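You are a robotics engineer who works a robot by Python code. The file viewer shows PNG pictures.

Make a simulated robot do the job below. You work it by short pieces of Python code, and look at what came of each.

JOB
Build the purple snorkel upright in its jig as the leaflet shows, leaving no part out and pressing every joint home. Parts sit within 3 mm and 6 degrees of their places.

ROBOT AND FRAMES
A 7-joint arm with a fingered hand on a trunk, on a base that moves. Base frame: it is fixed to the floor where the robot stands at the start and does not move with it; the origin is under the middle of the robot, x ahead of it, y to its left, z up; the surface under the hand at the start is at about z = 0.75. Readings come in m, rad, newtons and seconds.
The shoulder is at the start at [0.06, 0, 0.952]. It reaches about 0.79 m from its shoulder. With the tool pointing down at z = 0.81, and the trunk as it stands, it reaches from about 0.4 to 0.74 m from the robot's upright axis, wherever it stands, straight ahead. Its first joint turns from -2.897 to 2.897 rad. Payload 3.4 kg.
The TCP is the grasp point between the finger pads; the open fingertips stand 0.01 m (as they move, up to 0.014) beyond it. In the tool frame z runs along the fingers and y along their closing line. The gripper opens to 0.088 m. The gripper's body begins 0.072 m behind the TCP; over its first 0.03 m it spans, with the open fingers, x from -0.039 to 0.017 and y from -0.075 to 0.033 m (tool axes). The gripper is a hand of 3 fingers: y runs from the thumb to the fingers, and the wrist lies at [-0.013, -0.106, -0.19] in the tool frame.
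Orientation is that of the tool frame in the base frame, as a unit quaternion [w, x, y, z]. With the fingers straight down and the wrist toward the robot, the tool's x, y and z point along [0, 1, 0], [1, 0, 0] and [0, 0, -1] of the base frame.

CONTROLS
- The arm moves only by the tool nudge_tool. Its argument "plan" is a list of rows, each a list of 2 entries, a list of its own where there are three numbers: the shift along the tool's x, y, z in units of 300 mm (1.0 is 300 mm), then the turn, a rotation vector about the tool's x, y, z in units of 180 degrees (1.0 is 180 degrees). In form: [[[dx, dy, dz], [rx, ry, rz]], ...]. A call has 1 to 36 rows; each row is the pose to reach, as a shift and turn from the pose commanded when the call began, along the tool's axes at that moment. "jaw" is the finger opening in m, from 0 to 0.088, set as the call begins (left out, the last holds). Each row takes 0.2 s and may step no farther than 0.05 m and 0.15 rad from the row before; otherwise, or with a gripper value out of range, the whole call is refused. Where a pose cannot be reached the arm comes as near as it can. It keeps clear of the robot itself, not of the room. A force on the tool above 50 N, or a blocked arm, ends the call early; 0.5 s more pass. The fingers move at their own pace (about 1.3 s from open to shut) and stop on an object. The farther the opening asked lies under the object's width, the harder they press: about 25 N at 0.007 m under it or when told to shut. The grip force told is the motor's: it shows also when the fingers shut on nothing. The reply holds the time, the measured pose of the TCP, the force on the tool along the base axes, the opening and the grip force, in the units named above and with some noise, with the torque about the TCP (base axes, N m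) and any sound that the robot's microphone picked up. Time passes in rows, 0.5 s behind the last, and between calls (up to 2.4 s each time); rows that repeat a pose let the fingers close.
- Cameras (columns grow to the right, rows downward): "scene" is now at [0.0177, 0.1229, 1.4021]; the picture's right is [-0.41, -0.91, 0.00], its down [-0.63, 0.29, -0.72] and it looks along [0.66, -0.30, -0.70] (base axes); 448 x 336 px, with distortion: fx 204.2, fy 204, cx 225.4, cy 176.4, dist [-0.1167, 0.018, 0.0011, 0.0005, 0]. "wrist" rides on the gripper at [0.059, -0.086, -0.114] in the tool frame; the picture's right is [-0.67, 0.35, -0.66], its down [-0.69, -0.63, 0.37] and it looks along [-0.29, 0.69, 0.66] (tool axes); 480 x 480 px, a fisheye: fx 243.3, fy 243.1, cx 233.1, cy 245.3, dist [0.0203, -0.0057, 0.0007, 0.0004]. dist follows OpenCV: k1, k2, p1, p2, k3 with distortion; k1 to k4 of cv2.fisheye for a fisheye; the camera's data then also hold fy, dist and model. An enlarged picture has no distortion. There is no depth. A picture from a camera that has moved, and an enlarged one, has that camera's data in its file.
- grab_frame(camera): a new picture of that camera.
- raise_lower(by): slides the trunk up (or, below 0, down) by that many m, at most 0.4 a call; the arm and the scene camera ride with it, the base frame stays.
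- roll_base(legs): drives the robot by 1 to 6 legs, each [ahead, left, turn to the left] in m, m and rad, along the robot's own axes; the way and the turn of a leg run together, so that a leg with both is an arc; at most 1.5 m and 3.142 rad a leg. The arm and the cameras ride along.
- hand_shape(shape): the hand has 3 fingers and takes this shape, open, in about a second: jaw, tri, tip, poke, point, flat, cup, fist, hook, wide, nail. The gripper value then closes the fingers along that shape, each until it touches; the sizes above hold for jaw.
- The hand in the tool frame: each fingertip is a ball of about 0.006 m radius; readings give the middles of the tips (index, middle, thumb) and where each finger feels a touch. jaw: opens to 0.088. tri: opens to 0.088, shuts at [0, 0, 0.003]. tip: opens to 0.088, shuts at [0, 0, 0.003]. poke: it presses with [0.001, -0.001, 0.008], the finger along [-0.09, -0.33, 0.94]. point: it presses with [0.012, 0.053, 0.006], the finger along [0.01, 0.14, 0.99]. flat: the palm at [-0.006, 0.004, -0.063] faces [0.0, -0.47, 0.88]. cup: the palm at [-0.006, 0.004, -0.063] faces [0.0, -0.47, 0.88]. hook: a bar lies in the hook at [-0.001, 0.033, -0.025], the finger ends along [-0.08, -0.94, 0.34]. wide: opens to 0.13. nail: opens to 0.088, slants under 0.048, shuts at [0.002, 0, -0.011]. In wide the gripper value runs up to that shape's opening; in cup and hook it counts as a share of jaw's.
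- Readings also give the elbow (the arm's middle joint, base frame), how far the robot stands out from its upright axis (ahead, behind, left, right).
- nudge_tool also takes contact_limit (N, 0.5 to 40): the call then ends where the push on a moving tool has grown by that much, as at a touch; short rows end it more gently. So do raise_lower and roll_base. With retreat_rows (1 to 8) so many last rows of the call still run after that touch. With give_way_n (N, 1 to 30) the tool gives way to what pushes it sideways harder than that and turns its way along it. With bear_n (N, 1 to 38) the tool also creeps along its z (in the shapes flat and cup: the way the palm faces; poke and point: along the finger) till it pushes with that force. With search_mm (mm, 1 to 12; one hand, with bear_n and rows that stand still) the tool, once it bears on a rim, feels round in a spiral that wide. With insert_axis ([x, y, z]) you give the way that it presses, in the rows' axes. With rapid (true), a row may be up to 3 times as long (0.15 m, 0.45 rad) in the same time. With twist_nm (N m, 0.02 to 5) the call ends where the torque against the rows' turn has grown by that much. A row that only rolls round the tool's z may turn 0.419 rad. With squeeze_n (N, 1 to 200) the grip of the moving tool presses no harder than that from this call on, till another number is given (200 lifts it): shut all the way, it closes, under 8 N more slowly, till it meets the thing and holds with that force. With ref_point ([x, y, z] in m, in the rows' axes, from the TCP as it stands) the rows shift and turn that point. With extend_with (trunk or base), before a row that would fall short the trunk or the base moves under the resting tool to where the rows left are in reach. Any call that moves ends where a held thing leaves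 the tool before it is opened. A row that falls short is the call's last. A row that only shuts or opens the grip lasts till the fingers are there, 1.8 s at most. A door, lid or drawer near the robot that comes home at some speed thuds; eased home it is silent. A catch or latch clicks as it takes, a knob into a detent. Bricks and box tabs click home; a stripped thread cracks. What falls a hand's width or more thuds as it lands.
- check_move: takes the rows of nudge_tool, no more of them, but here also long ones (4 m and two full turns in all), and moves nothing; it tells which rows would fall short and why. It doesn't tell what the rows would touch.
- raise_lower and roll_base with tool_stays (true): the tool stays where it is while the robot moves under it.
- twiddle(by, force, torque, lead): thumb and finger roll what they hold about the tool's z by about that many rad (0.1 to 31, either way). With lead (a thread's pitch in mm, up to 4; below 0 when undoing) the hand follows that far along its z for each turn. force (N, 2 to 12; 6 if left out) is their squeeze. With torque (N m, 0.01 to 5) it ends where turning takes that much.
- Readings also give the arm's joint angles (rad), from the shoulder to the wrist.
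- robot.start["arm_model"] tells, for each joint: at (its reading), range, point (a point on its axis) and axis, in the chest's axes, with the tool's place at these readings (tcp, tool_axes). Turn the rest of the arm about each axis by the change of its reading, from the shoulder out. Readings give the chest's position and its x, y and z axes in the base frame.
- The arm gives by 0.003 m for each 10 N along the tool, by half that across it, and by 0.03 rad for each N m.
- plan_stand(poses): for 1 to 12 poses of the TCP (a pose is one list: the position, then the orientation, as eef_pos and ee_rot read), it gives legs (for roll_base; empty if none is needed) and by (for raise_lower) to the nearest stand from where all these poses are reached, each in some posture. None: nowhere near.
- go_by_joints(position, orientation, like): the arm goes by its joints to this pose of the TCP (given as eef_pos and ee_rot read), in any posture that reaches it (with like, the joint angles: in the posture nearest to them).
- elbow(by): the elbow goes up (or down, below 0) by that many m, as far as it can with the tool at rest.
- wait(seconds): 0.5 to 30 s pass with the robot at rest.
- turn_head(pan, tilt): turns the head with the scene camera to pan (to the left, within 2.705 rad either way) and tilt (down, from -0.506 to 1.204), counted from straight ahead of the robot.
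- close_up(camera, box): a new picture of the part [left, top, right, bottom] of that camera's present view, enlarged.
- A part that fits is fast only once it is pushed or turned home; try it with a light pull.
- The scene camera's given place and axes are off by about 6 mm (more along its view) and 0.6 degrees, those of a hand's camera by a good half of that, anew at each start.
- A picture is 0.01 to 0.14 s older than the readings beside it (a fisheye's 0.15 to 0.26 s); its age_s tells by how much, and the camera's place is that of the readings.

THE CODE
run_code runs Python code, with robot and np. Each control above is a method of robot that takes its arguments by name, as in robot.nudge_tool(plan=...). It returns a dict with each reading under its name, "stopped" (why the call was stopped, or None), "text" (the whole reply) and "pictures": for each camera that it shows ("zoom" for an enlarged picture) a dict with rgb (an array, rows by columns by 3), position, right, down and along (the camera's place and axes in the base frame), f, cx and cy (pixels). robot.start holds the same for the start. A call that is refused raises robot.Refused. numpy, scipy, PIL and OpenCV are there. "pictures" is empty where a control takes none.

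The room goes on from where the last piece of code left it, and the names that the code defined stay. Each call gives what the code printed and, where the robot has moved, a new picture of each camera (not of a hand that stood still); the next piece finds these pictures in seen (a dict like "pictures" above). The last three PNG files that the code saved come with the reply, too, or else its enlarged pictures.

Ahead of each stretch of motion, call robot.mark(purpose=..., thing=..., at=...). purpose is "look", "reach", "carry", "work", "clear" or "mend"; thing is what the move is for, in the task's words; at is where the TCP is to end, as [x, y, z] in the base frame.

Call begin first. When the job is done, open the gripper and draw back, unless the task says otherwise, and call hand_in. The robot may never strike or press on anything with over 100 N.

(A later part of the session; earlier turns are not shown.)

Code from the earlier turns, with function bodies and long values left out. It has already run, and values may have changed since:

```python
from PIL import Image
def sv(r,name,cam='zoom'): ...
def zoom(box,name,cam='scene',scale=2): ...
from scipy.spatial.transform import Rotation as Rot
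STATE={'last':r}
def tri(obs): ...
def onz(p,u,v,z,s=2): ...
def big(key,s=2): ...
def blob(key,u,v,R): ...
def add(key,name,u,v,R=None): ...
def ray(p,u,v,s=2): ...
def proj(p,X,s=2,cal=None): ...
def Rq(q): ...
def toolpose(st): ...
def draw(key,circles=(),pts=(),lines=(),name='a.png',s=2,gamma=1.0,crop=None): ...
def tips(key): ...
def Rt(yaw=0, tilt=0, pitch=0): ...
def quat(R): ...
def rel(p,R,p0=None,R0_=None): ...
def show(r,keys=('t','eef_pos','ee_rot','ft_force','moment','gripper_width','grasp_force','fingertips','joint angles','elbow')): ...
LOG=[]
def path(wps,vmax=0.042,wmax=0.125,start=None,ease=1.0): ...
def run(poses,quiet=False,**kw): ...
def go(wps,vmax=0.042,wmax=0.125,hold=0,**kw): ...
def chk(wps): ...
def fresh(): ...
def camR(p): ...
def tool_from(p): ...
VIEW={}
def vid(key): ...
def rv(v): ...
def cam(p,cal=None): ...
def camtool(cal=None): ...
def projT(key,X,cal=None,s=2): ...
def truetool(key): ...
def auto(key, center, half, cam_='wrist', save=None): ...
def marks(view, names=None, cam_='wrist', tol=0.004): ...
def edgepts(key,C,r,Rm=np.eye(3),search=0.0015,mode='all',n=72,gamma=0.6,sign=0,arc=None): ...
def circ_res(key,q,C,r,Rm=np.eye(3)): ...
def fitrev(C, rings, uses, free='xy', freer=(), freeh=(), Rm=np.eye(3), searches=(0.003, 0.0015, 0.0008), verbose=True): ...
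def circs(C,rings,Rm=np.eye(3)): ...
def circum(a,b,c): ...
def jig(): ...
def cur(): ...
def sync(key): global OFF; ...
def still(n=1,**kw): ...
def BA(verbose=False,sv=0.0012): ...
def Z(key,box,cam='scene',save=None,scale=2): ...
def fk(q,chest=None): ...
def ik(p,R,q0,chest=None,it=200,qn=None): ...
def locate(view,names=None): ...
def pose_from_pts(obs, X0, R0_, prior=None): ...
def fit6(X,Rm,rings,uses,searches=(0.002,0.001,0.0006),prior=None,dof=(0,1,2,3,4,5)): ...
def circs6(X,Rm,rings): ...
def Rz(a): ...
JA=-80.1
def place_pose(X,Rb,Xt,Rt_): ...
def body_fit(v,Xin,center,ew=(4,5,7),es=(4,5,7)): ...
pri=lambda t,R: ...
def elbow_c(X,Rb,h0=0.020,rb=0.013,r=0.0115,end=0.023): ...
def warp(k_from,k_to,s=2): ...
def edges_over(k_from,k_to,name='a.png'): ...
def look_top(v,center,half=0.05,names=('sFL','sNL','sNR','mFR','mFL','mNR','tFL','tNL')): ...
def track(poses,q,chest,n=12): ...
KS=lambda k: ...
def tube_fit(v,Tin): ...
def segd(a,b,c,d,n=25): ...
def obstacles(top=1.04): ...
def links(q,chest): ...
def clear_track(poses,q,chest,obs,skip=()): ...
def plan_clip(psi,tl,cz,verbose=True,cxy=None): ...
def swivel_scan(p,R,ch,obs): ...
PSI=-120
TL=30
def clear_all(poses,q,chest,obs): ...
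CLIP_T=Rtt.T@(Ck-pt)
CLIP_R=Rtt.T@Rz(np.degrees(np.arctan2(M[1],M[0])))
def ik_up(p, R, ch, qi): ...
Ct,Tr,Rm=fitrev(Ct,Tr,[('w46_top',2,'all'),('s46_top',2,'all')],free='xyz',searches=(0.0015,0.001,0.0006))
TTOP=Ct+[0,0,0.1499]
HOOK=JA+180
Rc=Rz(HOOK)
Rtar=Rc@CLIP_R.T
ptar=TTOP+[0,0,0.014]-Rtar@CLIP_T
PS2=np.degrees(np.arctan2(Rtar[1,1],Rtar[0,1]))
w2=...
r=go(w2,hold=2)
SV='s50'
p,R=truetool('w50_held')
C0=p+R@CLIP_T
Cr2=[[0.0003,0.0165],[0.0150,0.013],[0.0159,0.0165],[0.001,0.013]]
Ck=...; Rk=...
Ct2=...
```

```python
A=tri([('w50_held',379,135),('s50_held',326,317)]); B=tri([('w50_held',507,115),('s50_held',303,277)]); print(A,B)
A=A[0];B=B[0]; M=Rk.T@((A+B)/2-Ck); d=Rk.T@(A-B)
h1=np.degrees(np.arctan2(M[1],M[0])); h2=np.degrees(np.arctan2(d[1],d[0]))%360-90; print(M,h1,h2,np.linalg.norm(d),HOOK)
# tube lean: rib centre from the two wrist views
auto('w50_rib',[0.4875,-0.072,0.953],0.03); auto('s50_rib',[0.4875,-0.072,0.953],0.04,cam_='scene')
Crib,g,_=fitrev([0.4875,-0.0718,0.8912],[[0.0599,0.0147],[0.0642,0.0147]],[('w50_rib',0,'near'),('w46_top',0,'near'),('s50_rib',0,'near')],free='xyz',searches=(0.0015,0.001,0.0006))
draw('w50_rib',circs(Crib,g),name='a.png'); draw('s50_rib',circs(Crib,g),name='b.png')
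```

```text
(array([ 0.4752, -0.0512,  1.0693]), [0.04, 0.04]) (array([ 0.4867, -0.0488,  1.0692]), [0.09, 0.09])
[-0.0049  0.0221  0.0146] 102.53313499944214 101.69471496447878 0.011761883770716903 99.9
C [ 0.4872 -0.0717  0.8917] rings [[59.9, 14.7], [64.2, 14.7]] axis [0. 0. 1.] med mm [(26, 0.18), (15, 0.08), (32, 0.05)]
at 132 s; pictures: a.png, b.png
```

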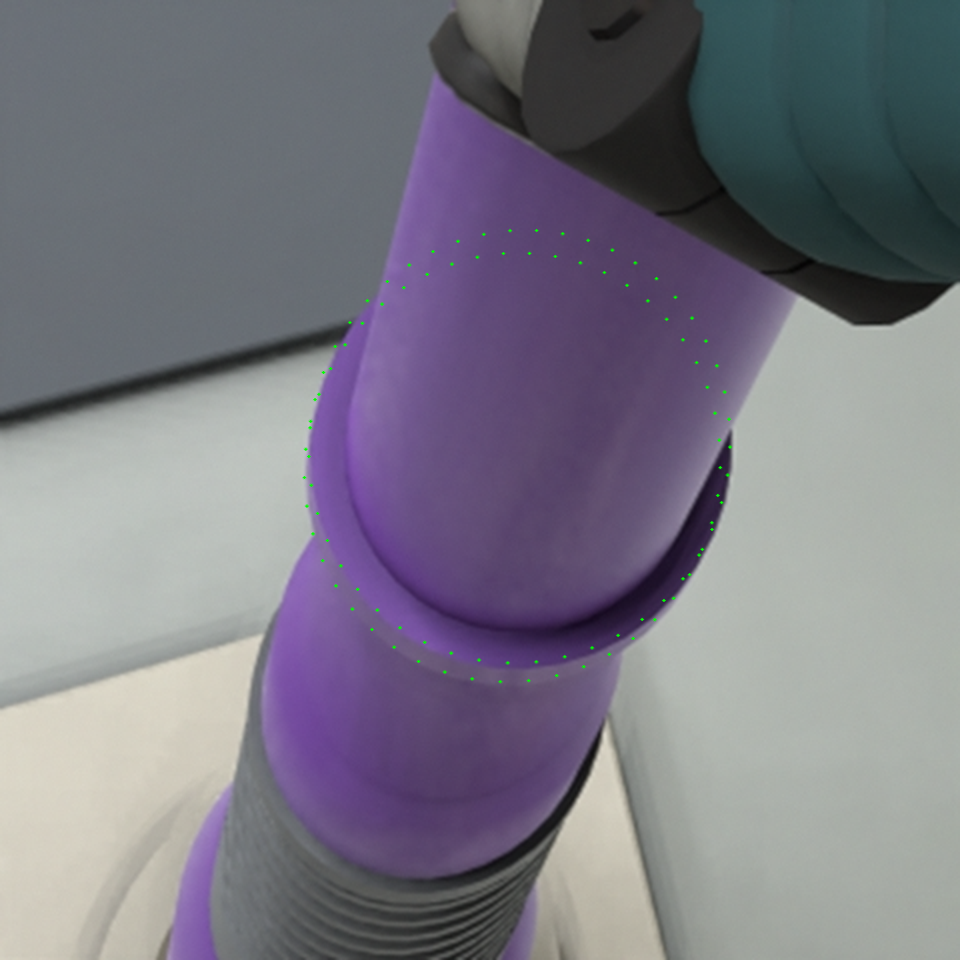

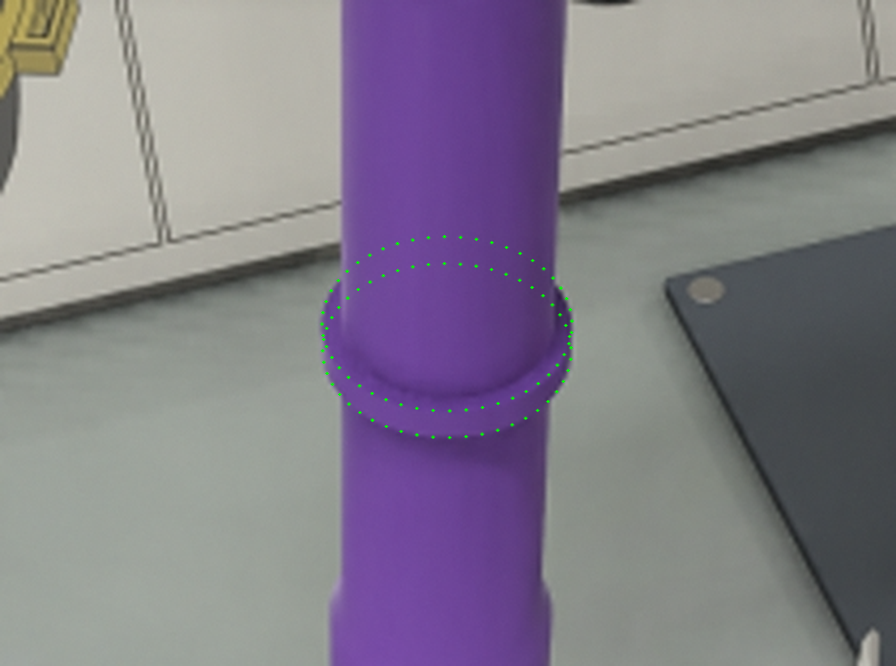

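```python
TTOP=Ct2+[0,0,0.1499]; RIB=np.array([0.4873,-0.0719,0.9554]); ax=(TTOP-RIB)/np.linalg.norm(TTOP-RIB)
Rax=rv(np.cross([0,0,1],ax)); Rb=Rk@Rz((h1+h2)/2); Rg=Rax@Rz(100.2)
p1,R1=place_pose(Ck,Rb,TTOP+ax*0.007,Rg); p2,_=place_pose(Ck,Rb,RIB+ax*0.001,Rg)
print(p1,p2,np.degrees(Rot.from_matrix(R1@cur()[1].T).as_rotvec()))
n=9; rows=[(p1,R1)]+[(p1+(p2-p1)*k/n,R1) for k in range(1,n+1)]
r=run(rows,contact_limit=5)
print(r['stopped'],'left mm',(cur()[0]-p2)*1e3)
look_top('51',RIB+[0,0,0.03],0.06,names=('mNR','mNL','sFL','sNL','sNR','sFR','rFL','uN','uF','rNL'))
Image.fromarray(big('w51_held')).save('a.png'); Image.fromarray(big('s51_held')).save('b.png')
```

```text
[ 0.4905 -0.074   1.0619] [ 0.4899 -0.0729  0.9702] [ 2.0965 -0.3131 -1.9221]
t: 136.1
eef_pos: [0.4909, -0.0733, 0.9715]
ee_rot: [-0.252, 0.266, 0.926, 0.087]
ft_force: [-0.3, 0.2, -0.6]
moment: [0.03, 0.0, 0.01]
gripper_width: 0.025
grasp_force: 11.5
fingertips: [[0.0008, 0.0185, 0.0043], [-0.007, -0.0019, -0.049], [0.001, -0.0214, 0.0017]]
touch: [[0.0004, 0.0152, 0.0028], -, [0.0014, -0.017, 0.0018]]
joint angles: [-0.48, 0.405, -0.848, 1.51, 1.07, 1.721, -1.237]
elbow: [0.2332, -0.1158, 1.1559]
joints allow a turn about the tool's z of: [2.443, -0.698]
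rows 10 err mm [ 1.8003 -0.2299  0.4757] deg [-0.0166  0.0446 -0.1593]
None left mm [ 1.8003 -0.2299  0.4757]
[('mNR', [0.4, -1.3], 0.99), ('mNL', [0.1, -2.2], 0.91), ('rFL', [-0.7, -0.5], 0.92), ('uN', [-0.6, -2.3], 0.89), ('rNL', [0.6, -0.6], 0.96)]
cost 132.5 rms 0.36 cam in tool [ 0.0548 -0.0844 -0.1135] jig [ 0.4872 -0.0711  0.7591] -80.08190735332283 mat 0.755
OFF mm [-0.227   0.5396  1.2771] rot diff deg [-0.06   -0.0349  0.0741]
at 136 s; pictures: scene, wrist, a.png, b.png
```

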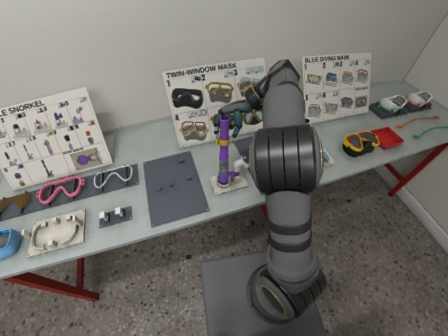

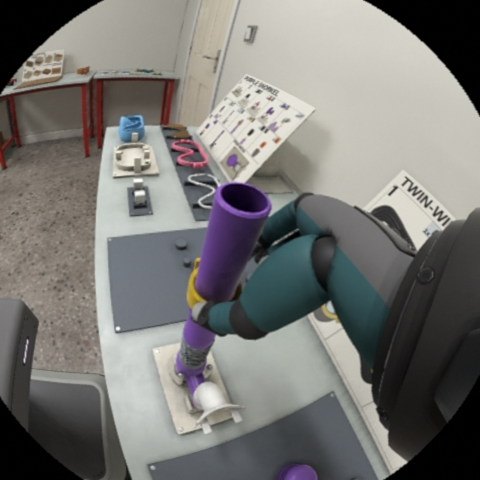

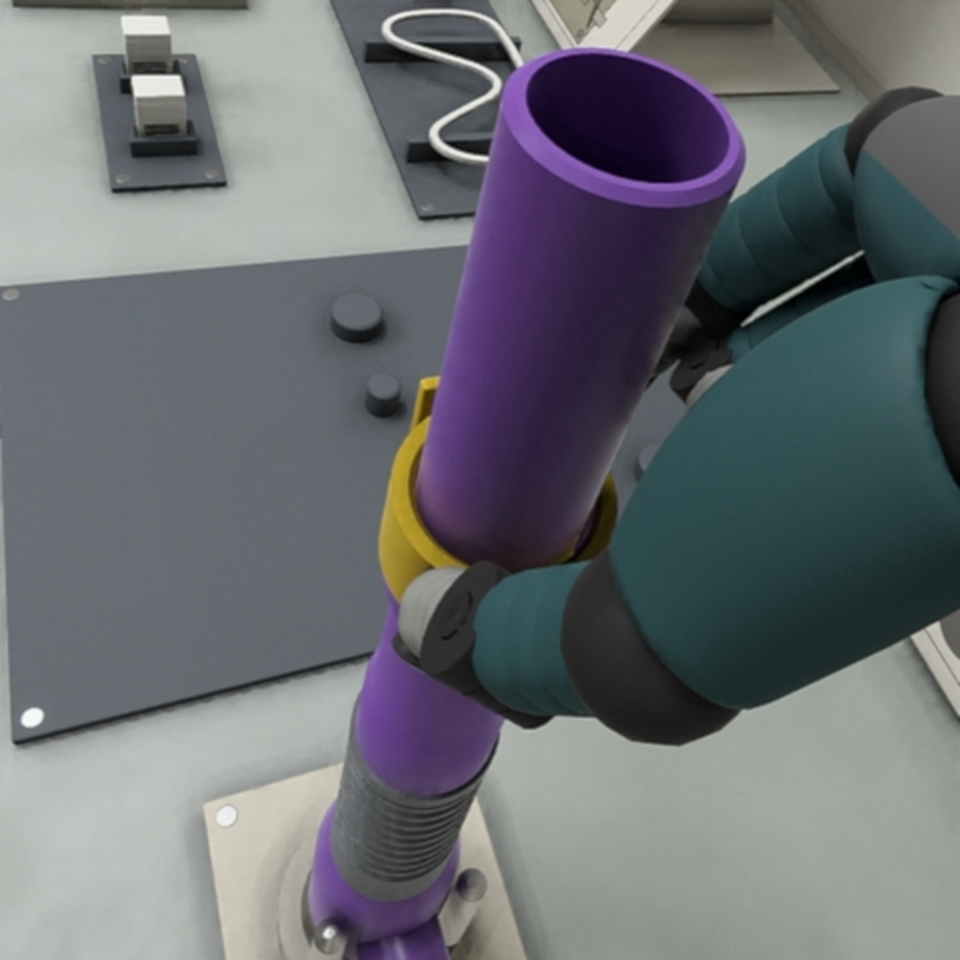

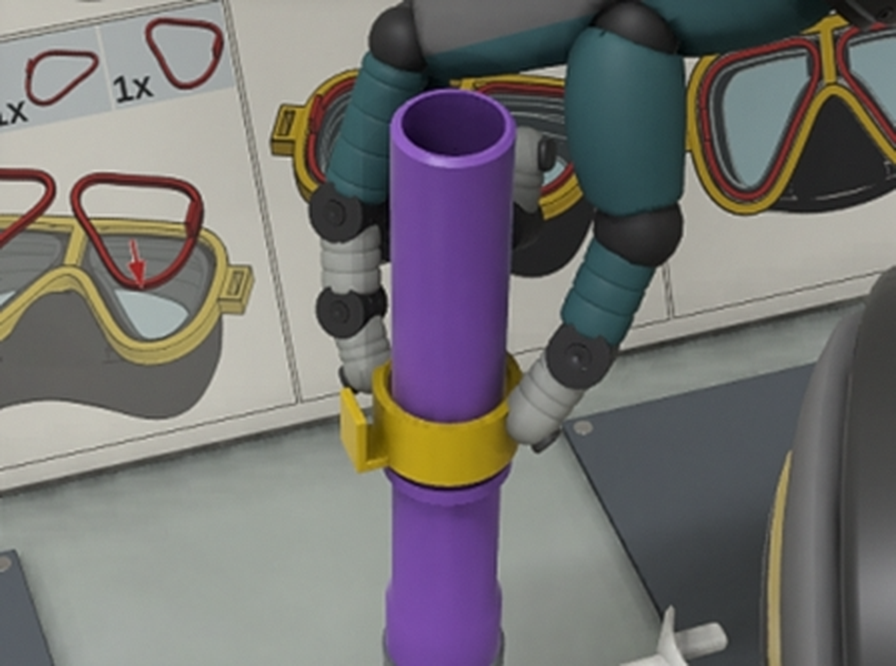

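```python
p,R=truetool('w51_held')
Ck2,_,Rk2=fitrev(RIB+[0.0005,0,0.0035],Cr2,[('s51_held',0,'near'),('s51_held',2,'near'),('w51_held',2,'all'),('w51_held',0,'near')],free='xyz',Rm=Rax,searches=(0.0015,0.001,0.0006))
Ct3,_,_=fitrev(Ct2,Tr,[('w51_held',2,'all'),('s51_held',2,'all')],free='xyz',searches=(0.002,0.001,0.0006))
auto('s51_rib',RIB+[0,0,0.006],0.035,cam_='scene')
draw('s51_rib',circs(Ck2,Cr2,Rk2)+circs(Crib,g),name='a.png'); print(p,R@np.eye(3)[:,2])
```

```text
C [ 0.488  -0.0714  0.9582] rings [[0.3, 16.5], [15.0, 13.0], [15.9, 16.5], [1.0, 13.0]] axis [ 0.006 -0.012  1.   ] med mm [(30, 0.17), (31, 0.4), (44, 0.12), (15, 0.13)]
C [ 0.4882 -0.0728  0.8908] rings [[59.9, 14.6], [64.2, 14.9], [149.9, 10.3], [149.9, 10.2]] axis [0. 0. 1.] med mm [(72, 0.04), (72, 0.13)]
[ 0.4907 -0.0728  0.9728] [-0.4206  0.294  -0.8583]
at 136 s; pictures: a.png
```

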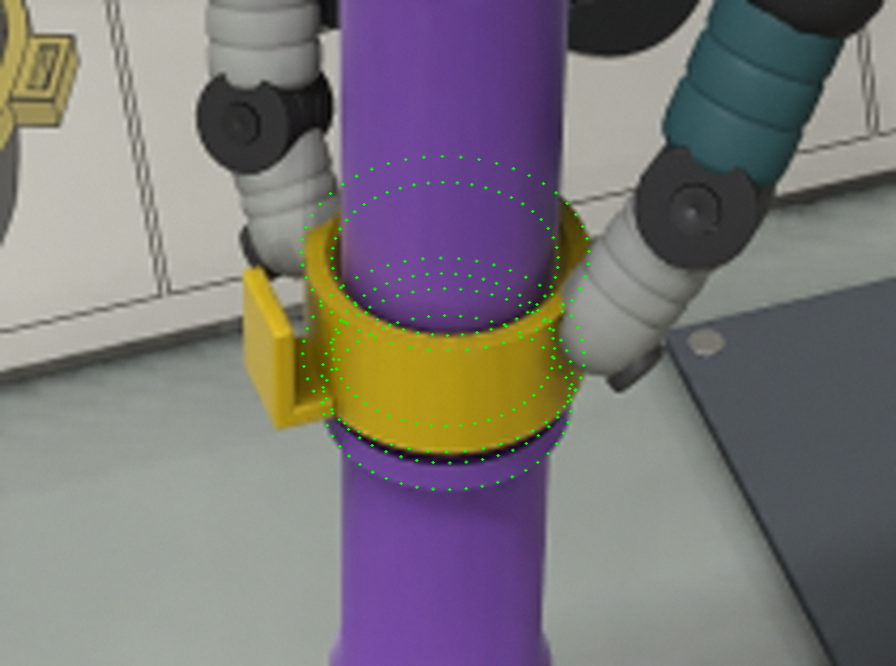

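```python
p,R=cur()
robot.mark(purpose='work',thing='yellow clip',at=(p-[0,0,0.003]).round(4).tolist())
dz=[0.0015,0.003,0.005,0.007,0.009,0.011,0.0125,0.0135]
rows=[(p+[-0.0004-0.001*max(0,d-0.003)/0.0105,-0.0003+0.0007*max(0,d-0.003)/0.0105,-d],R) for d in dz]
r=run(rows,jaw=0,squeeze_n=25,contact_limit=25); print(r['stopped'],r.get('heard'))
VIEW['s52']=VIEW[SV]; auto('s52_rib',RIB+[0,0,0.006],0.035,cam_='scene'); draw('s52_rib',circs(Crib,g),name='a.png')
```

```text
t: 138.0
eef_pos: [0.4882, -0.0724, 0.966]
ee_rot: [-0.251, 0.264, 0.927, 0.091]
ft_force: [0.1, 1.0, 17.0]
moment: [0.02, 0.03, 0.05]
gripper_width: 0.0218
grasp_force: 24.9
fingertips: [[0.0005, 0.0186, 0.0034], [-0.007, -0.0019, -0.049], [0.0019, -0.0194, 0.002]]
touch: [[-0.0005, 0.0159, 0.0031], -, [0.002, -0.0153, 0.0015]]
joint angles: [-0.482, 0.401, -0.843, 1.539, 1.07, 1.705, -1.26]
elbow: [0.2311, -0.1148, 1.1596]
joints allow a turn about the tool's z of: [2.618, -0.698]
rows 8 err mm [-1.3  0.5  8. ] deg [ 0.4418 -0.2769  0.1173]
None None
at 138 s; pictures: scene, wrist, a.png
```

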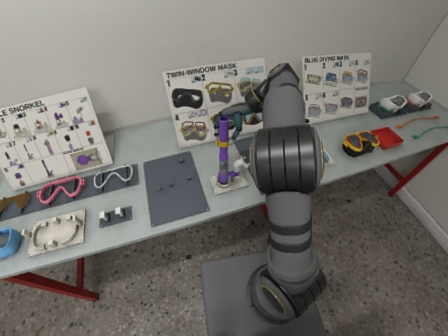

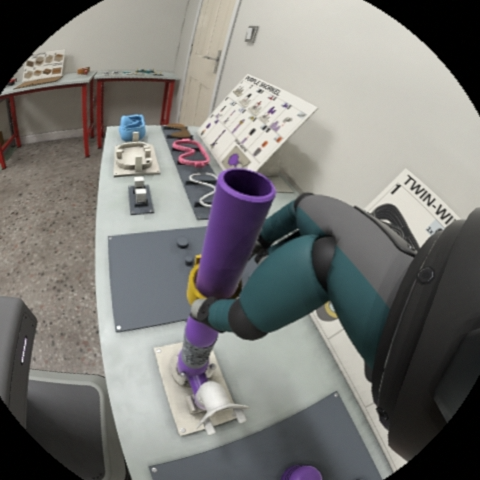

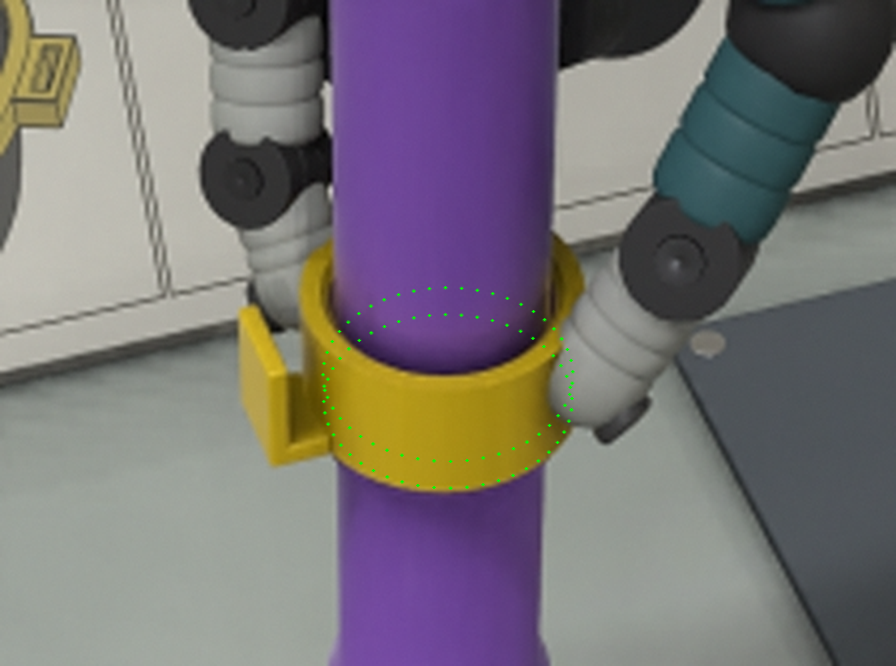

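```python
look_top('52',RIB+[0,0,0.03],0.06,names=('mNR','mNL','sFL','sNL','sNR','sFR','rFL','uN','uF','rNL'))
Ct4,_,_=fitrev(Ct3+[-0.001,0.001,0],Tr,[('w52_held',2,'all'),('s52_held',2,'all')],free='xyz',searches=(0.002,0.001,0.0006))
Ck3,_,Rk3=fitrev(RIB+[-0.0005,0.0005,-0.001],Cr2,[('s52_rib',0,'near'),('s52_rib',2,'near'),('w52_held',2,'all'),('w52_held',0,'near')],free='xyzt',searches=(0.0015,0.001,0.0006))
print('clip bottom over tube foot',Ck3[2]-Ct4[2])
draw('s52_rib',circs(Ck3,Cr2,Rk3),name='a.png'); draw('w52_held',circs(Ck3,Cr2,Rk3)+circs(Ct4,Tr[2:3]),name='b.png')
Z('s52_leaf8',[38,128,66,150],cam='scene',save='c.png')
print([(l['t'],l.get('heard'),l['ft_force'],l.get('stopped')) for l in LOG if l.get('heard')])
```

```text
[('mNR', [0.1, 0.1], 0.99), ('mNL', [-0.4, 0.5], 0.87), ('rFL', [0.2, -0.0], 0.93), ('uN', [0.1, 0.7], 0.88), ('rNL', [0.3, -0.2], 0.94)]
cost 134.8 rms 0.36 cam in tool [ 0.0548 -0.0843 -0.1134] jig [ 0.4873 -0.0712  0.759 ] -80.08420587477181 mat 0.7549
OFF mm [-0.2741  0.2183 -0.3346] rot diff deg [-0.1811  0.0443  0.0287]
C [ 0.4853 -0.0712  0.8905] rings [[59.9, 14.6], [64.2, 14.9], [149.9, 10.3], [149.9, 10.2]] axis [0. 0. 1.] med mm [(72, 0.06), (72, 0.22)]
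C [ 0.4841 -0.07    0.9528] rings [[0.3, 16.5], [15.0, 13.0], [15.9, 16.5], [1.0, 13.0]] axis [0.18  0.011 0.984] med mm [(31, 0.25), (32, 0.21), (44, 0.12), (17, 0.31)]
clip bottom over tube foot 0.0622524952851673
[(55.2, 'snap', [0.2, 0.0, 3.9], None), (77.8, 'snap', [-2.1, -0.9, 24.3], None), (92.4, 'snap', [1.0, 1.0, 21.4], None), (110.2, 'snap', [0.3, 0.1, 20.5], None)]
at 138 s; pictures: a.png, b.png, c.png
```

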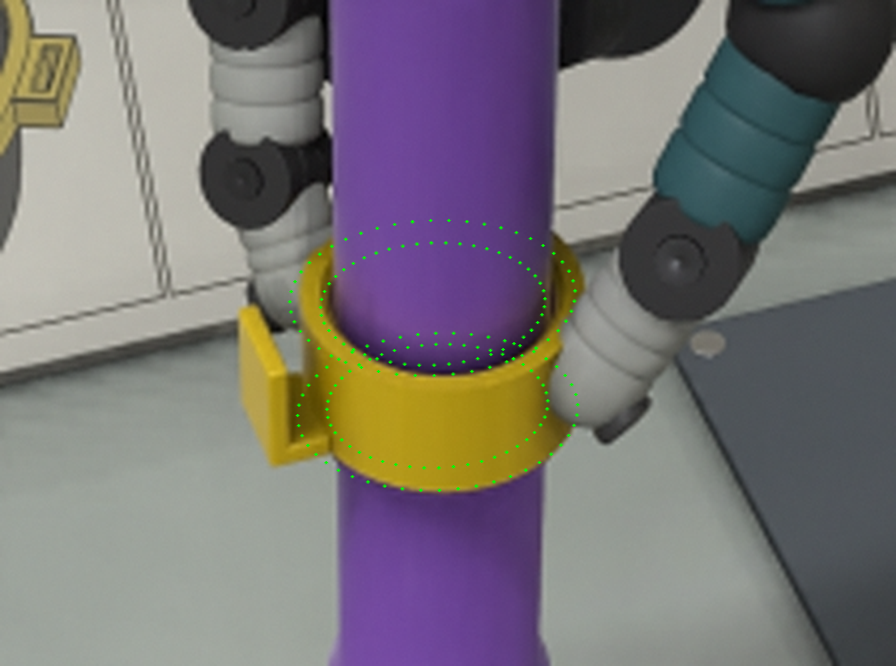

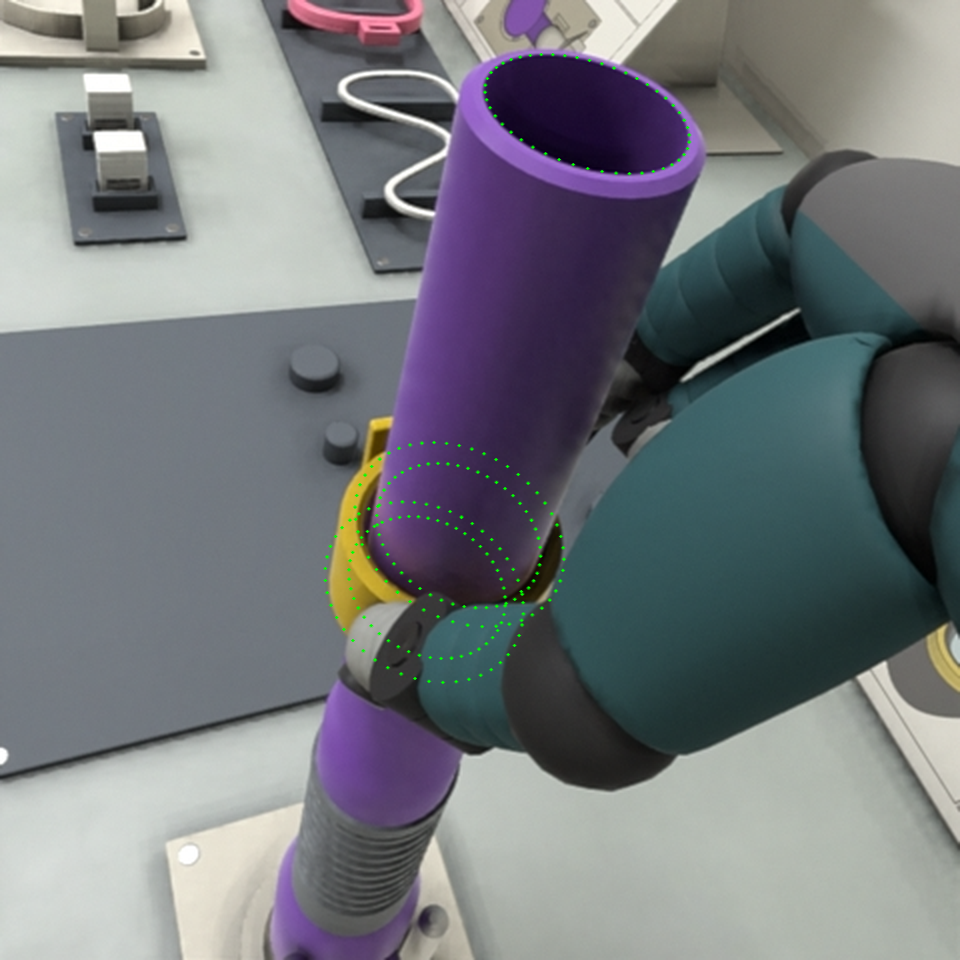

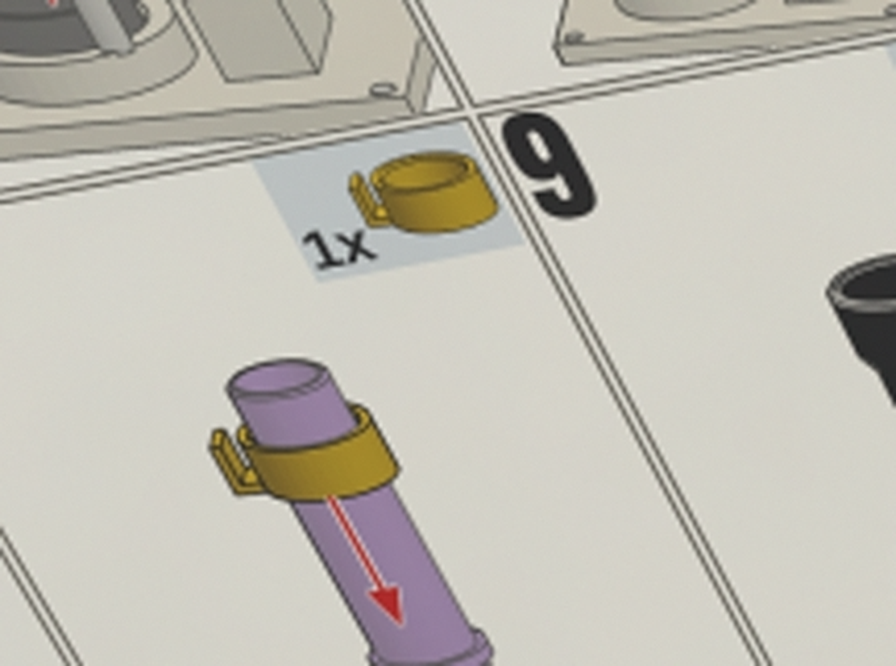

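```python
axn=(Ct4+[0,0,0.1499])-np.array([0.4873,-0.0712,0.76]); axn/=np.linalg.norm(axn); Rn=rv(np.cross([0,0,1],axn))
c0=Ct4+[0,0,0.1499]-axn*(0.1499-0.064)
for dz0 in (-0.001,0.0,0.001):
    Ck3,_,Rk3=fitrev(c0+[0,0,dz0],Cr2,[('s52_rib',0,'near'),('s52_rib',2,'near'),('w52_held',2,'all'),('w52_held',0,'near')],free='xyz',Rm=Rn,searches=(0.001,0.0007,0.0005))
    print(c0,Ck3-c0)
draw('s52_rib',circs(c0,Cr2,Rn),name='a.png'); draw('s52_rib',circs(Ck3,Cr2,Rn),name='b.png')
auto('w52_clip',c0+[0,0,0.008],0.03); draw('w52_clip',circs(Ck3,Cr2,Rn),name='c.png')
```

```text
C [ 0.4849 -0.0707  0.955 ] rings [[0.3, 16.5], [15.0, 13.0], [15.9, 16.5], [1.0, 13.0]] axis [-0.007 -0.     1.   ] med mm [(28, 0.11), (32, 0.12), (44, 0.17), (16, 0.11)]
[ 0.4859 -0.0712  0.9545] [-0.001   0.0005  0.0005]
C [ 0.4849 -0.0707  0.9551] rings [[0.3, 16.5], [15.0, 13.0], [15.9, 16.5], [1.0, 13.0]] axis [-0.007 -0.     1.   ] med mm [(28, 0.14), (32, 0.11), (45, 0.19), (16, 0.19)]
[ 0.4859 -0.0712  0.9545] [-0.001   0.0005  0.0005]
C [ 0.4849 -0.0707  0.9551] rings [[0.3, 16.5], [15.0, 13.0], [15.9, 16.5], [1.0, 13.0]] axis [-0.007 -0.     1.   ] med mm [(28, 0.16), (32, 0.11), (45, 0.19), (16, 0.12)]
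[ 0.4859 -0.0712  0.9545] [-0.001   0.0005  0.0006]
at 138 s; pictures: a.png, b.png, c.png
```

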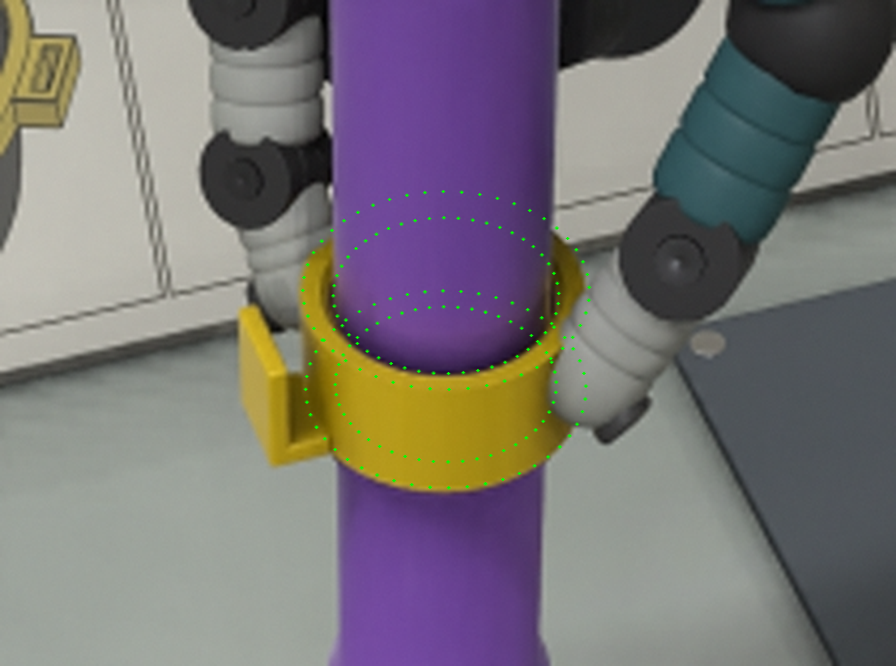

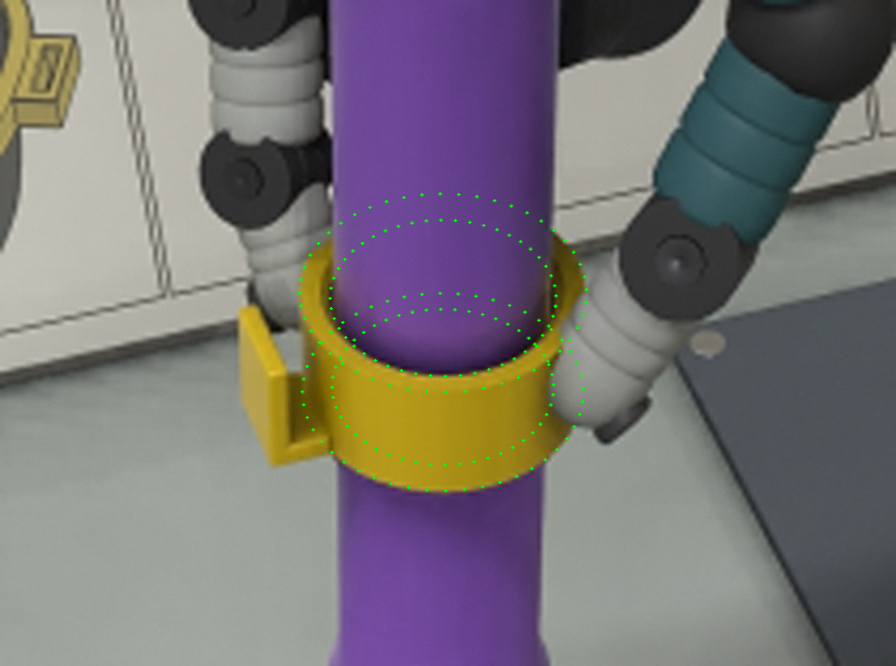

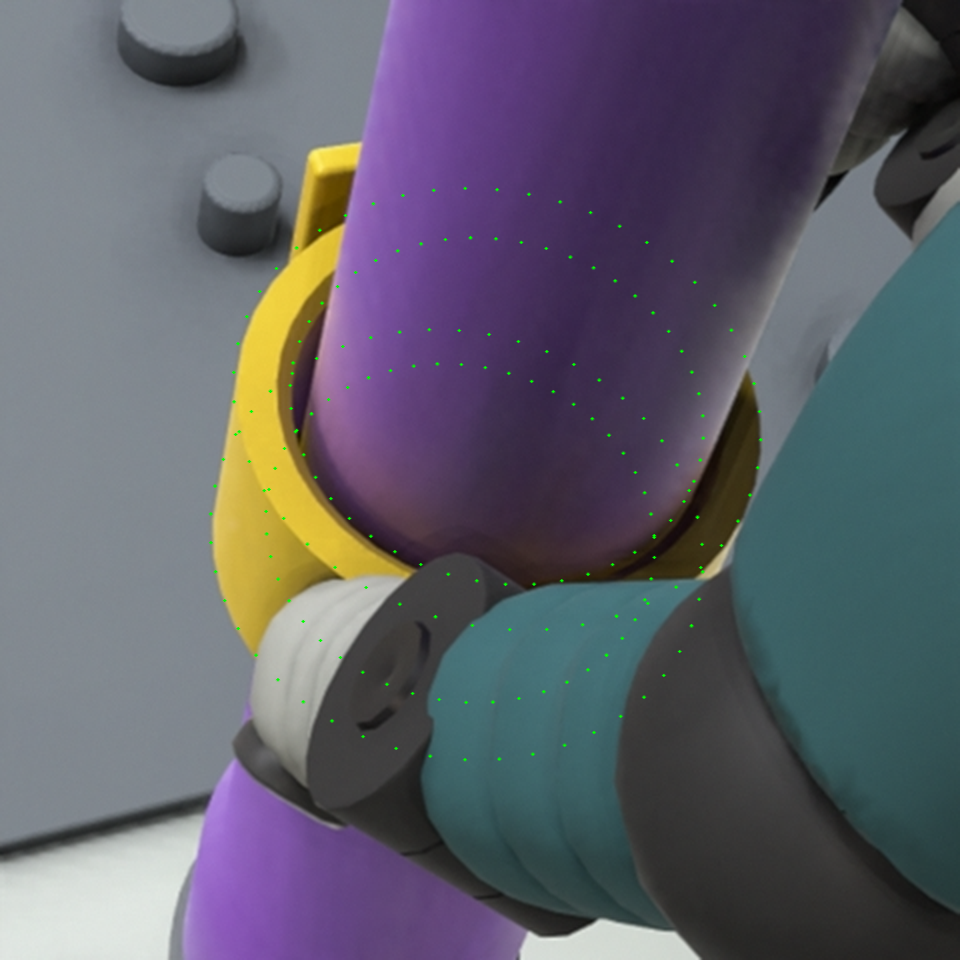

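```python
p,R=cur()
rows=[(p+[0.0012,-0.0004,-0.0015],R),(p+[0.0018,-0.0005,-0.003],R),(p+[0.0018,-0.0005,-0.0048],R)]
r=run(rows,contact_limit=12); print(r['stopped'],r.get('heard'))
VIEW['s53']=VIEW[SV]; auto('s53_rib',RIB+[0,0,0.006],0.035,cam_='scene'); draw('s53_rib',circs(Ck3,Cr2,Rn),name='a.png')
```

```text
t: 139.1
eef_pos: [0.4902, -0.0734, 0.9596]
ee_rot: [-0.25, 0.266, 0.927, 0.09]
ft_force: [0.2, 1.3, 16.5]
moment: [0.12, 0.05, -0.03]
gripper_width: 0.0209
grasp_force: 24.5
fingertips: [[0.0002, 0.0171, 0.0028], [-0.007, -0.0019, -0.049], [0.0032, -0.0194, 0.0018]]
touch: [[0.0001, 0.0158, 0.0031], -, [0.0028, -0.0156, 0.0025]]
joint angles: [-0.475, 0.41, -0.838, 1.546, 1.073, 1.696, -1.274]
elbow: [0.2353, -0.115, 1.1558]
joints allow a turn about the tool's z of: [2.618, -0.698]
rows 3 err mm [ 0.2 -0.5 -1.6] deg [-0.1939 -0.0551 -0.194 ]
None None
at 139 s; pictures: scene, wrist, a.png
```

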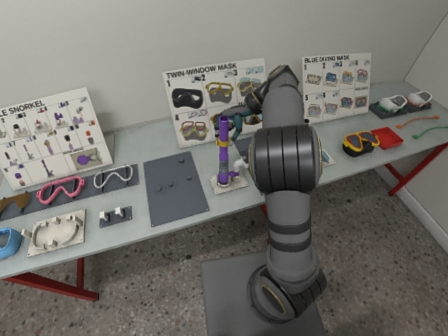

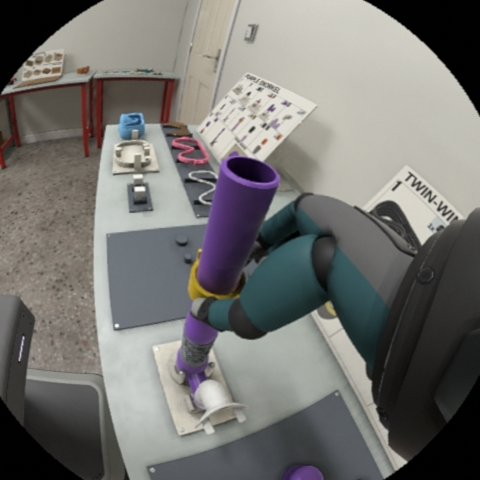

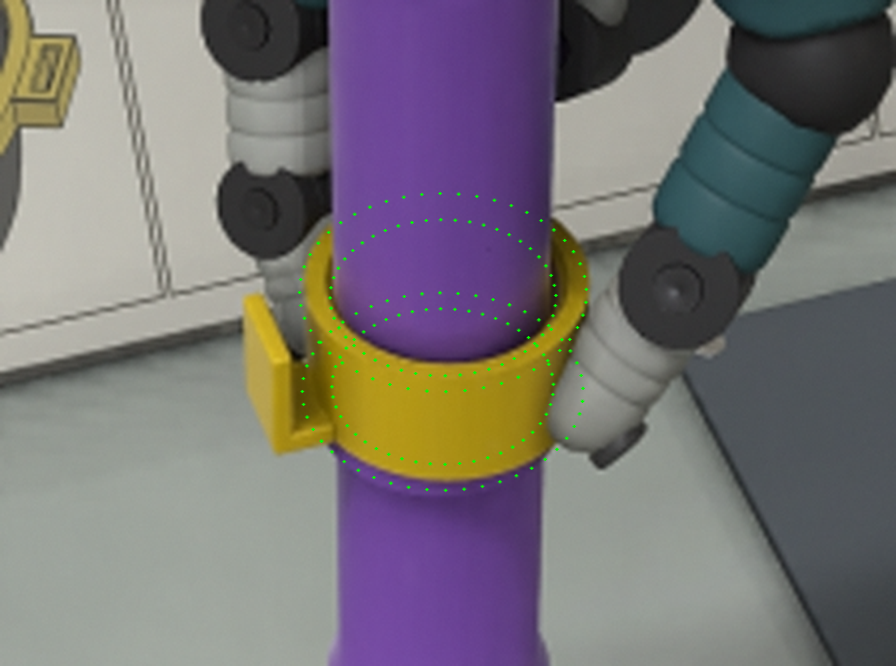

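```python
for l in LOG:
    if l['t']>48 and (abs(l['ft_force'][2])>2 or l.get('heard') or l.get('stopped')):
        print(l['t'],l['eef_pos'],l['ft_force'],l['grasp_force'],l.get('heard'),str(l.get('stopped'))[:40])
look_top('53',RIB+[0,0,0.03],0.06,names=('mNR','mNL','rFL','uN','rNL'))
Ct5,_,_=fitrev(Ct4,Tr,[('w53_held',2,'all'),('s53_held',2,'all')],free='xyz',searches=(0.002,0.001,0.0006))
auto('w53_clip',c0+[0,0,0.008],0.03)
Ck4,_,Rk4=fitrev(Ck3+[0.001,-0.0005,0.001],Cr2,[('s53_rib',0,'near'),('s53_rib',2,'near'),('w53_clip',2,'all'),('w53_clip',0,'near')],free='xyzt',Rm=Rn,searches=(0.001,0.0007,0.0005))
draw('s53_rib',circs(Ck4,Cr2,Rk4),name='a.png'); draw('w53_clip',circs(Ck4,Cr2,Rk4),name='b.png')
```

```text
51.0 [0.4873, -0.0656, 0.865] [0.6, 1.0, -0.3] 16.5 None stopped in row 4: the force on the tool 
55.2 [0.4862, -0.058, 0.8329] [0.2, 0.0, 3.9] 7.4 snap None
73.4 [0.4975, -0.1189, 0.8439] [-1.0, 0.5, -0.2] 10.2 None stopped in row 7: the force on the tool 
74.8 [0.4987, -0.1188, 0.8408] [-0.5, -0.3, 9.6] 10.1 None None
76.7 [0.4978, -0.1178, 0.8376] [-0.4, -1.0, 17.6] 24.7 None None
77.8 [0.497, -0.1192, 0.8331] [-2.1, -0.9, 24.3] 24.6 snap None
78.5 [0.4984, -0.1191, 0.8354] [-1.1, 0.2, 9.5] 25.3 None None
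92.4 [0.4888, -0.071, 0.8976] [1.0, 1.0, 21.4] 25.1 snap None
108.2 [0.4909, -0.0735, 1.0409] [-0.3, 0.0, 0.1] 11.8 None stopped in row 7: the force on the tool 
110.2 [0.4906, -0.0731, 1.0288] [0.3, 0.1, 20.5] 25.6 snap None
110.9 [0.4905, -0.0745, 1.0315] [0.4, 0.1, 2.9] 25.1 None None
138.0 [0.4882, -0.0724, 0.966] [0.1, 1.0, 17.0] 24.9 None None
139.1 [0.4902, -0.0734, 0.9596] [0.2, 1.3, 16.5] 24.5 None None
[('mNR', [0.9, -0.7], 0.99), ('mNL', [0.7, -0.9], 0.85), ('rFL', [0.7, -0.5], 0.91), ('uN', [0.7, -0.4], 0.88), ('rNL', [1.0, -0.5], 0.95)]
cost 136.2 rms 0.36 cam in tool [ 0.0548 -0.0842 -0.1133] jig [ 0.4873 -0.0712  0.7589] -80.09206637676459 mat 0.7548
OFF mm [-0.6816  0.5166  0.2391] rot diff deg [0.0033 0.0198 0.1362]
C [ 0.4867 -0.0712  0.8904] rings [[59.9, 14.6], [64.2, 14.9], [149.9, 10.3], [149.9, 10.2]] axis [0. 0. 1.] med mm [(72, 0.04), (72, 0.12)]
C [ 0.4869 -0.0714  0.9544] rings [[0.3, 16.5], [15.0, 13.0], [15.9, 16.5], [1.0, 13.0]] axis [ 0.008 -0.005  1.   ] med mm [(26, 0.08), (29, 0.05), (49, 0.09), (12, 0.12)]
at 139 s; pictures: a.png, b.png
```

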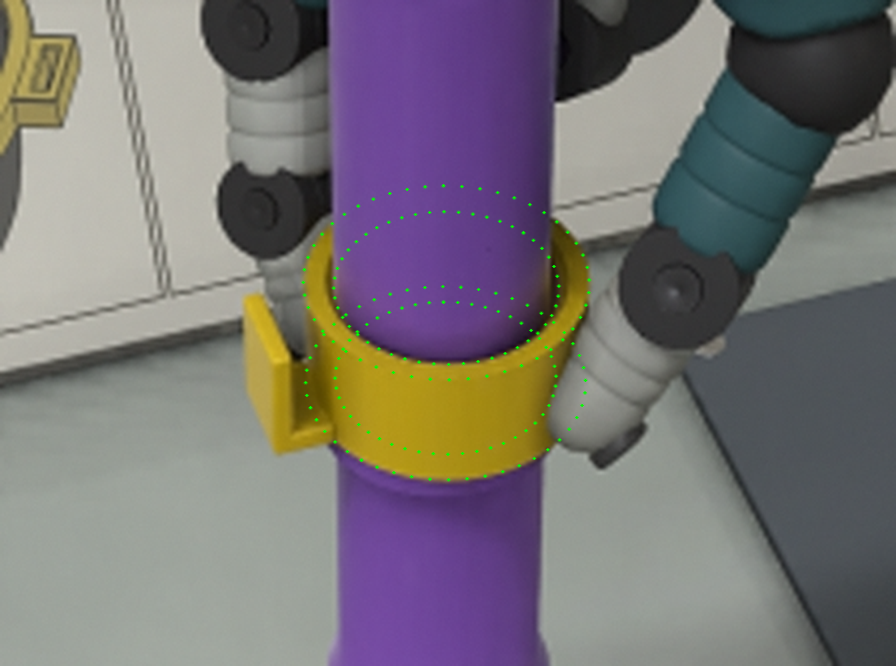

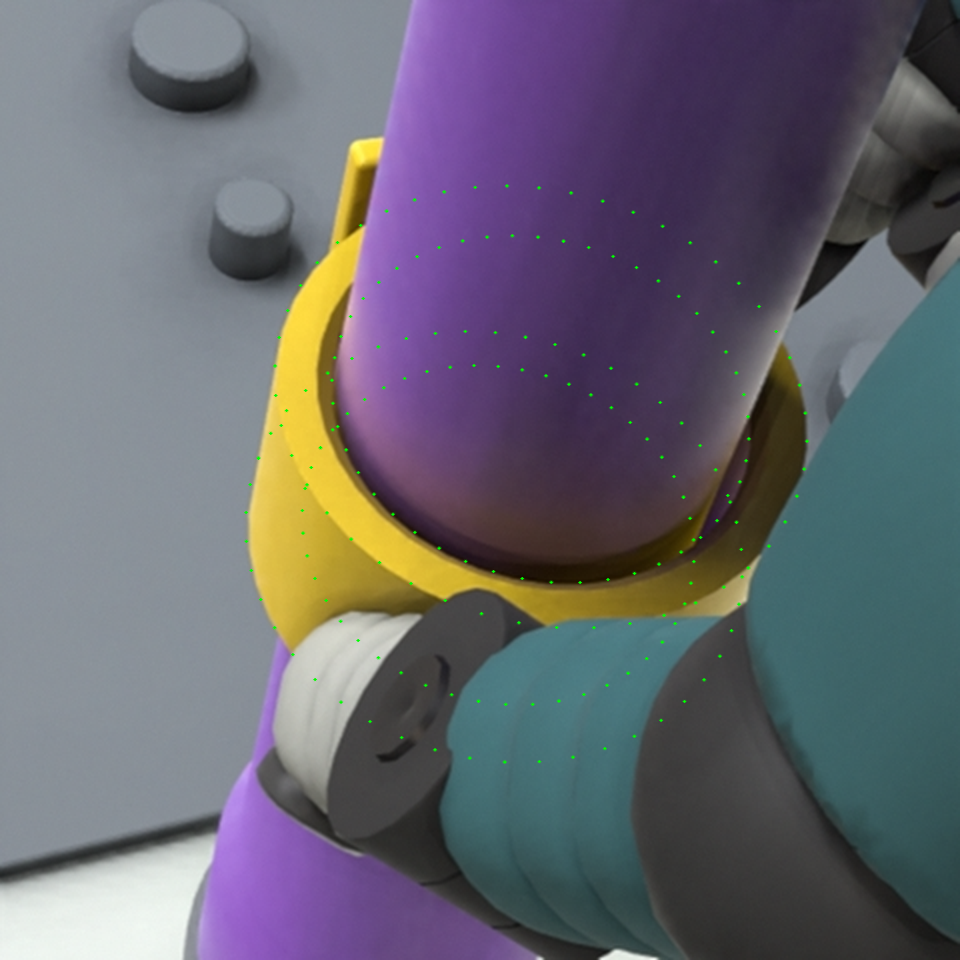

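```python
Z('s53_leaf_fin',[42,158,68,180],cam='scene',save='a.png')
Z('s53_leaf_top',[0,158,44,192],cam='scene',save='b.png')
Z('s53_leaf_910',[60,122,100,152],cam='scene',save='c.png')
```

```text
at 139 s; pictures: a.png, b.png, c.png
```

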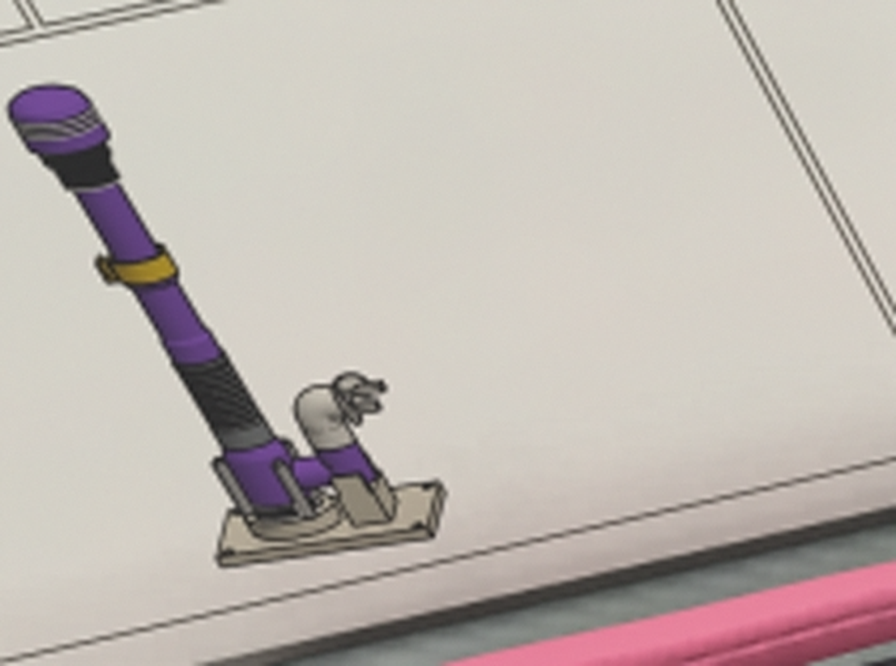

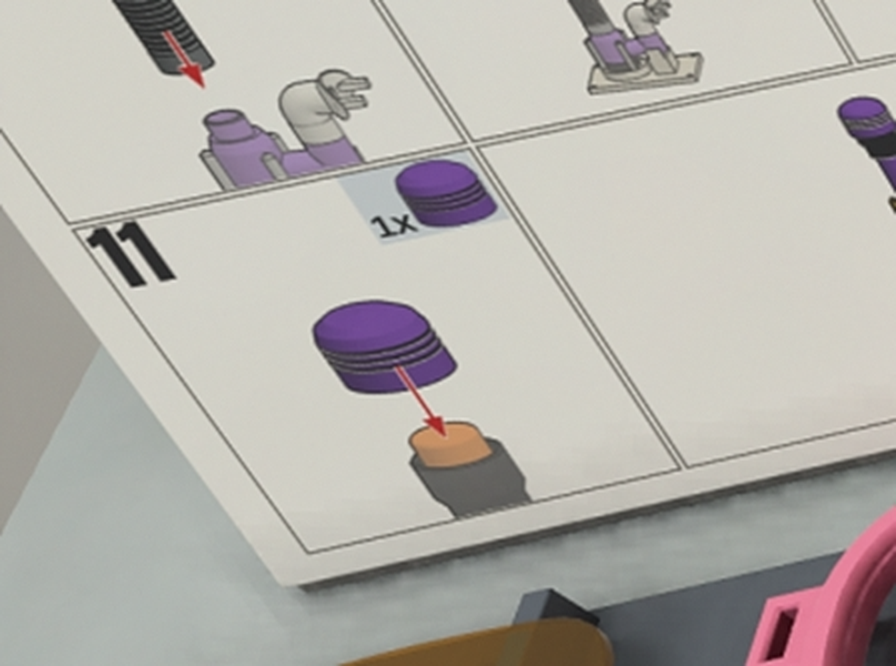

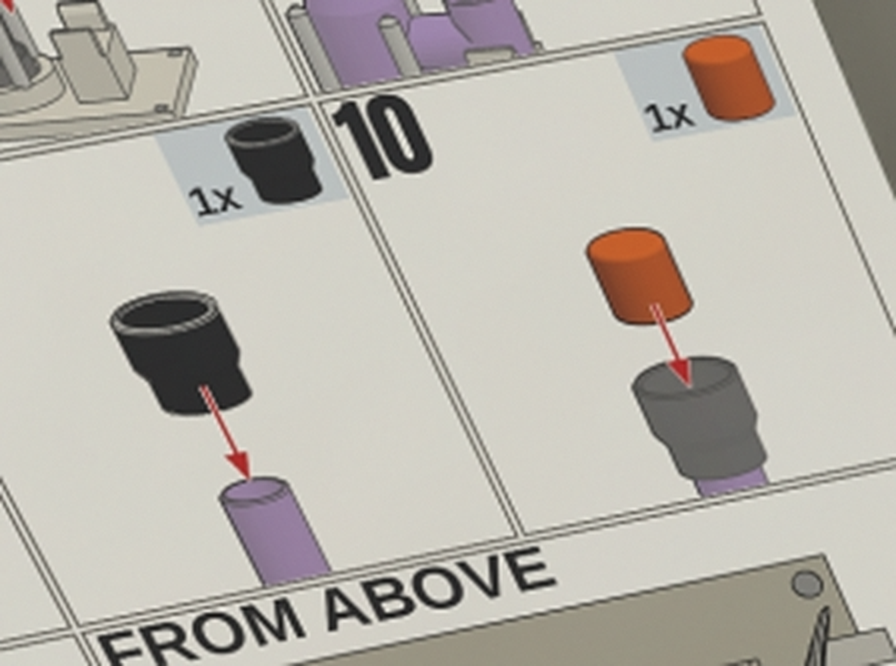

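```python
def hook_model(C,Rm,ang):
    Rr=Rm@Rz(ang); return [C+Rr@np.array([0.0231,s*0.006,h]) for s,h in ((1,0.0144),(-1,0.0144),(1,0.0))]
A=tri([('w53_clip',350,143),('s53_rib',273,356)]); print(A); M=Rk4.T@(A[0]-Ck4); print(M,np.hypot(*M[:2]),np.degrees(np.arctan2(M[1],M[0]))-np.degrees(np.arctan2(0.0059,0.0226)))
for ang in (97,100,103): print(ang,proj('s53_rib',np.array(hook_model(Ck4,Rk4,ang))).round(0).tolist(),proj('w53_clip',np.array(hook_model(Ck4,Rk4,ang)))[0].round(0))
H=hook_model(Ck4,Rk4,100)
draw('s53_rib',lines=[(H[0],H[1]),(H[0],H[2])],name='a.png',crop=(180,230,420,500))
Image.open('a.png').resize((840,945),Image.LANCZOS).save('a.png')
```

```text
(array([ 0.4776, -0.0504,  0.9698]), [0.41, 0.41])
[-0.0095  0.0211  0.0152] 0.023145926842629658 99.57237656552893
97 [[265.0, 361.0], [239.0, 292.0], [268.0, 453.0]] [361. 135.]
100 [[271.0, 367.0], [239.0, 299.0], [273.0, 460.0]] [345. 140.]
103 [[277.0, 374.0], [240.0, 307.0], [279.0, 466.0]] [329. 146.]
at 139 s; pictures: a.png
```

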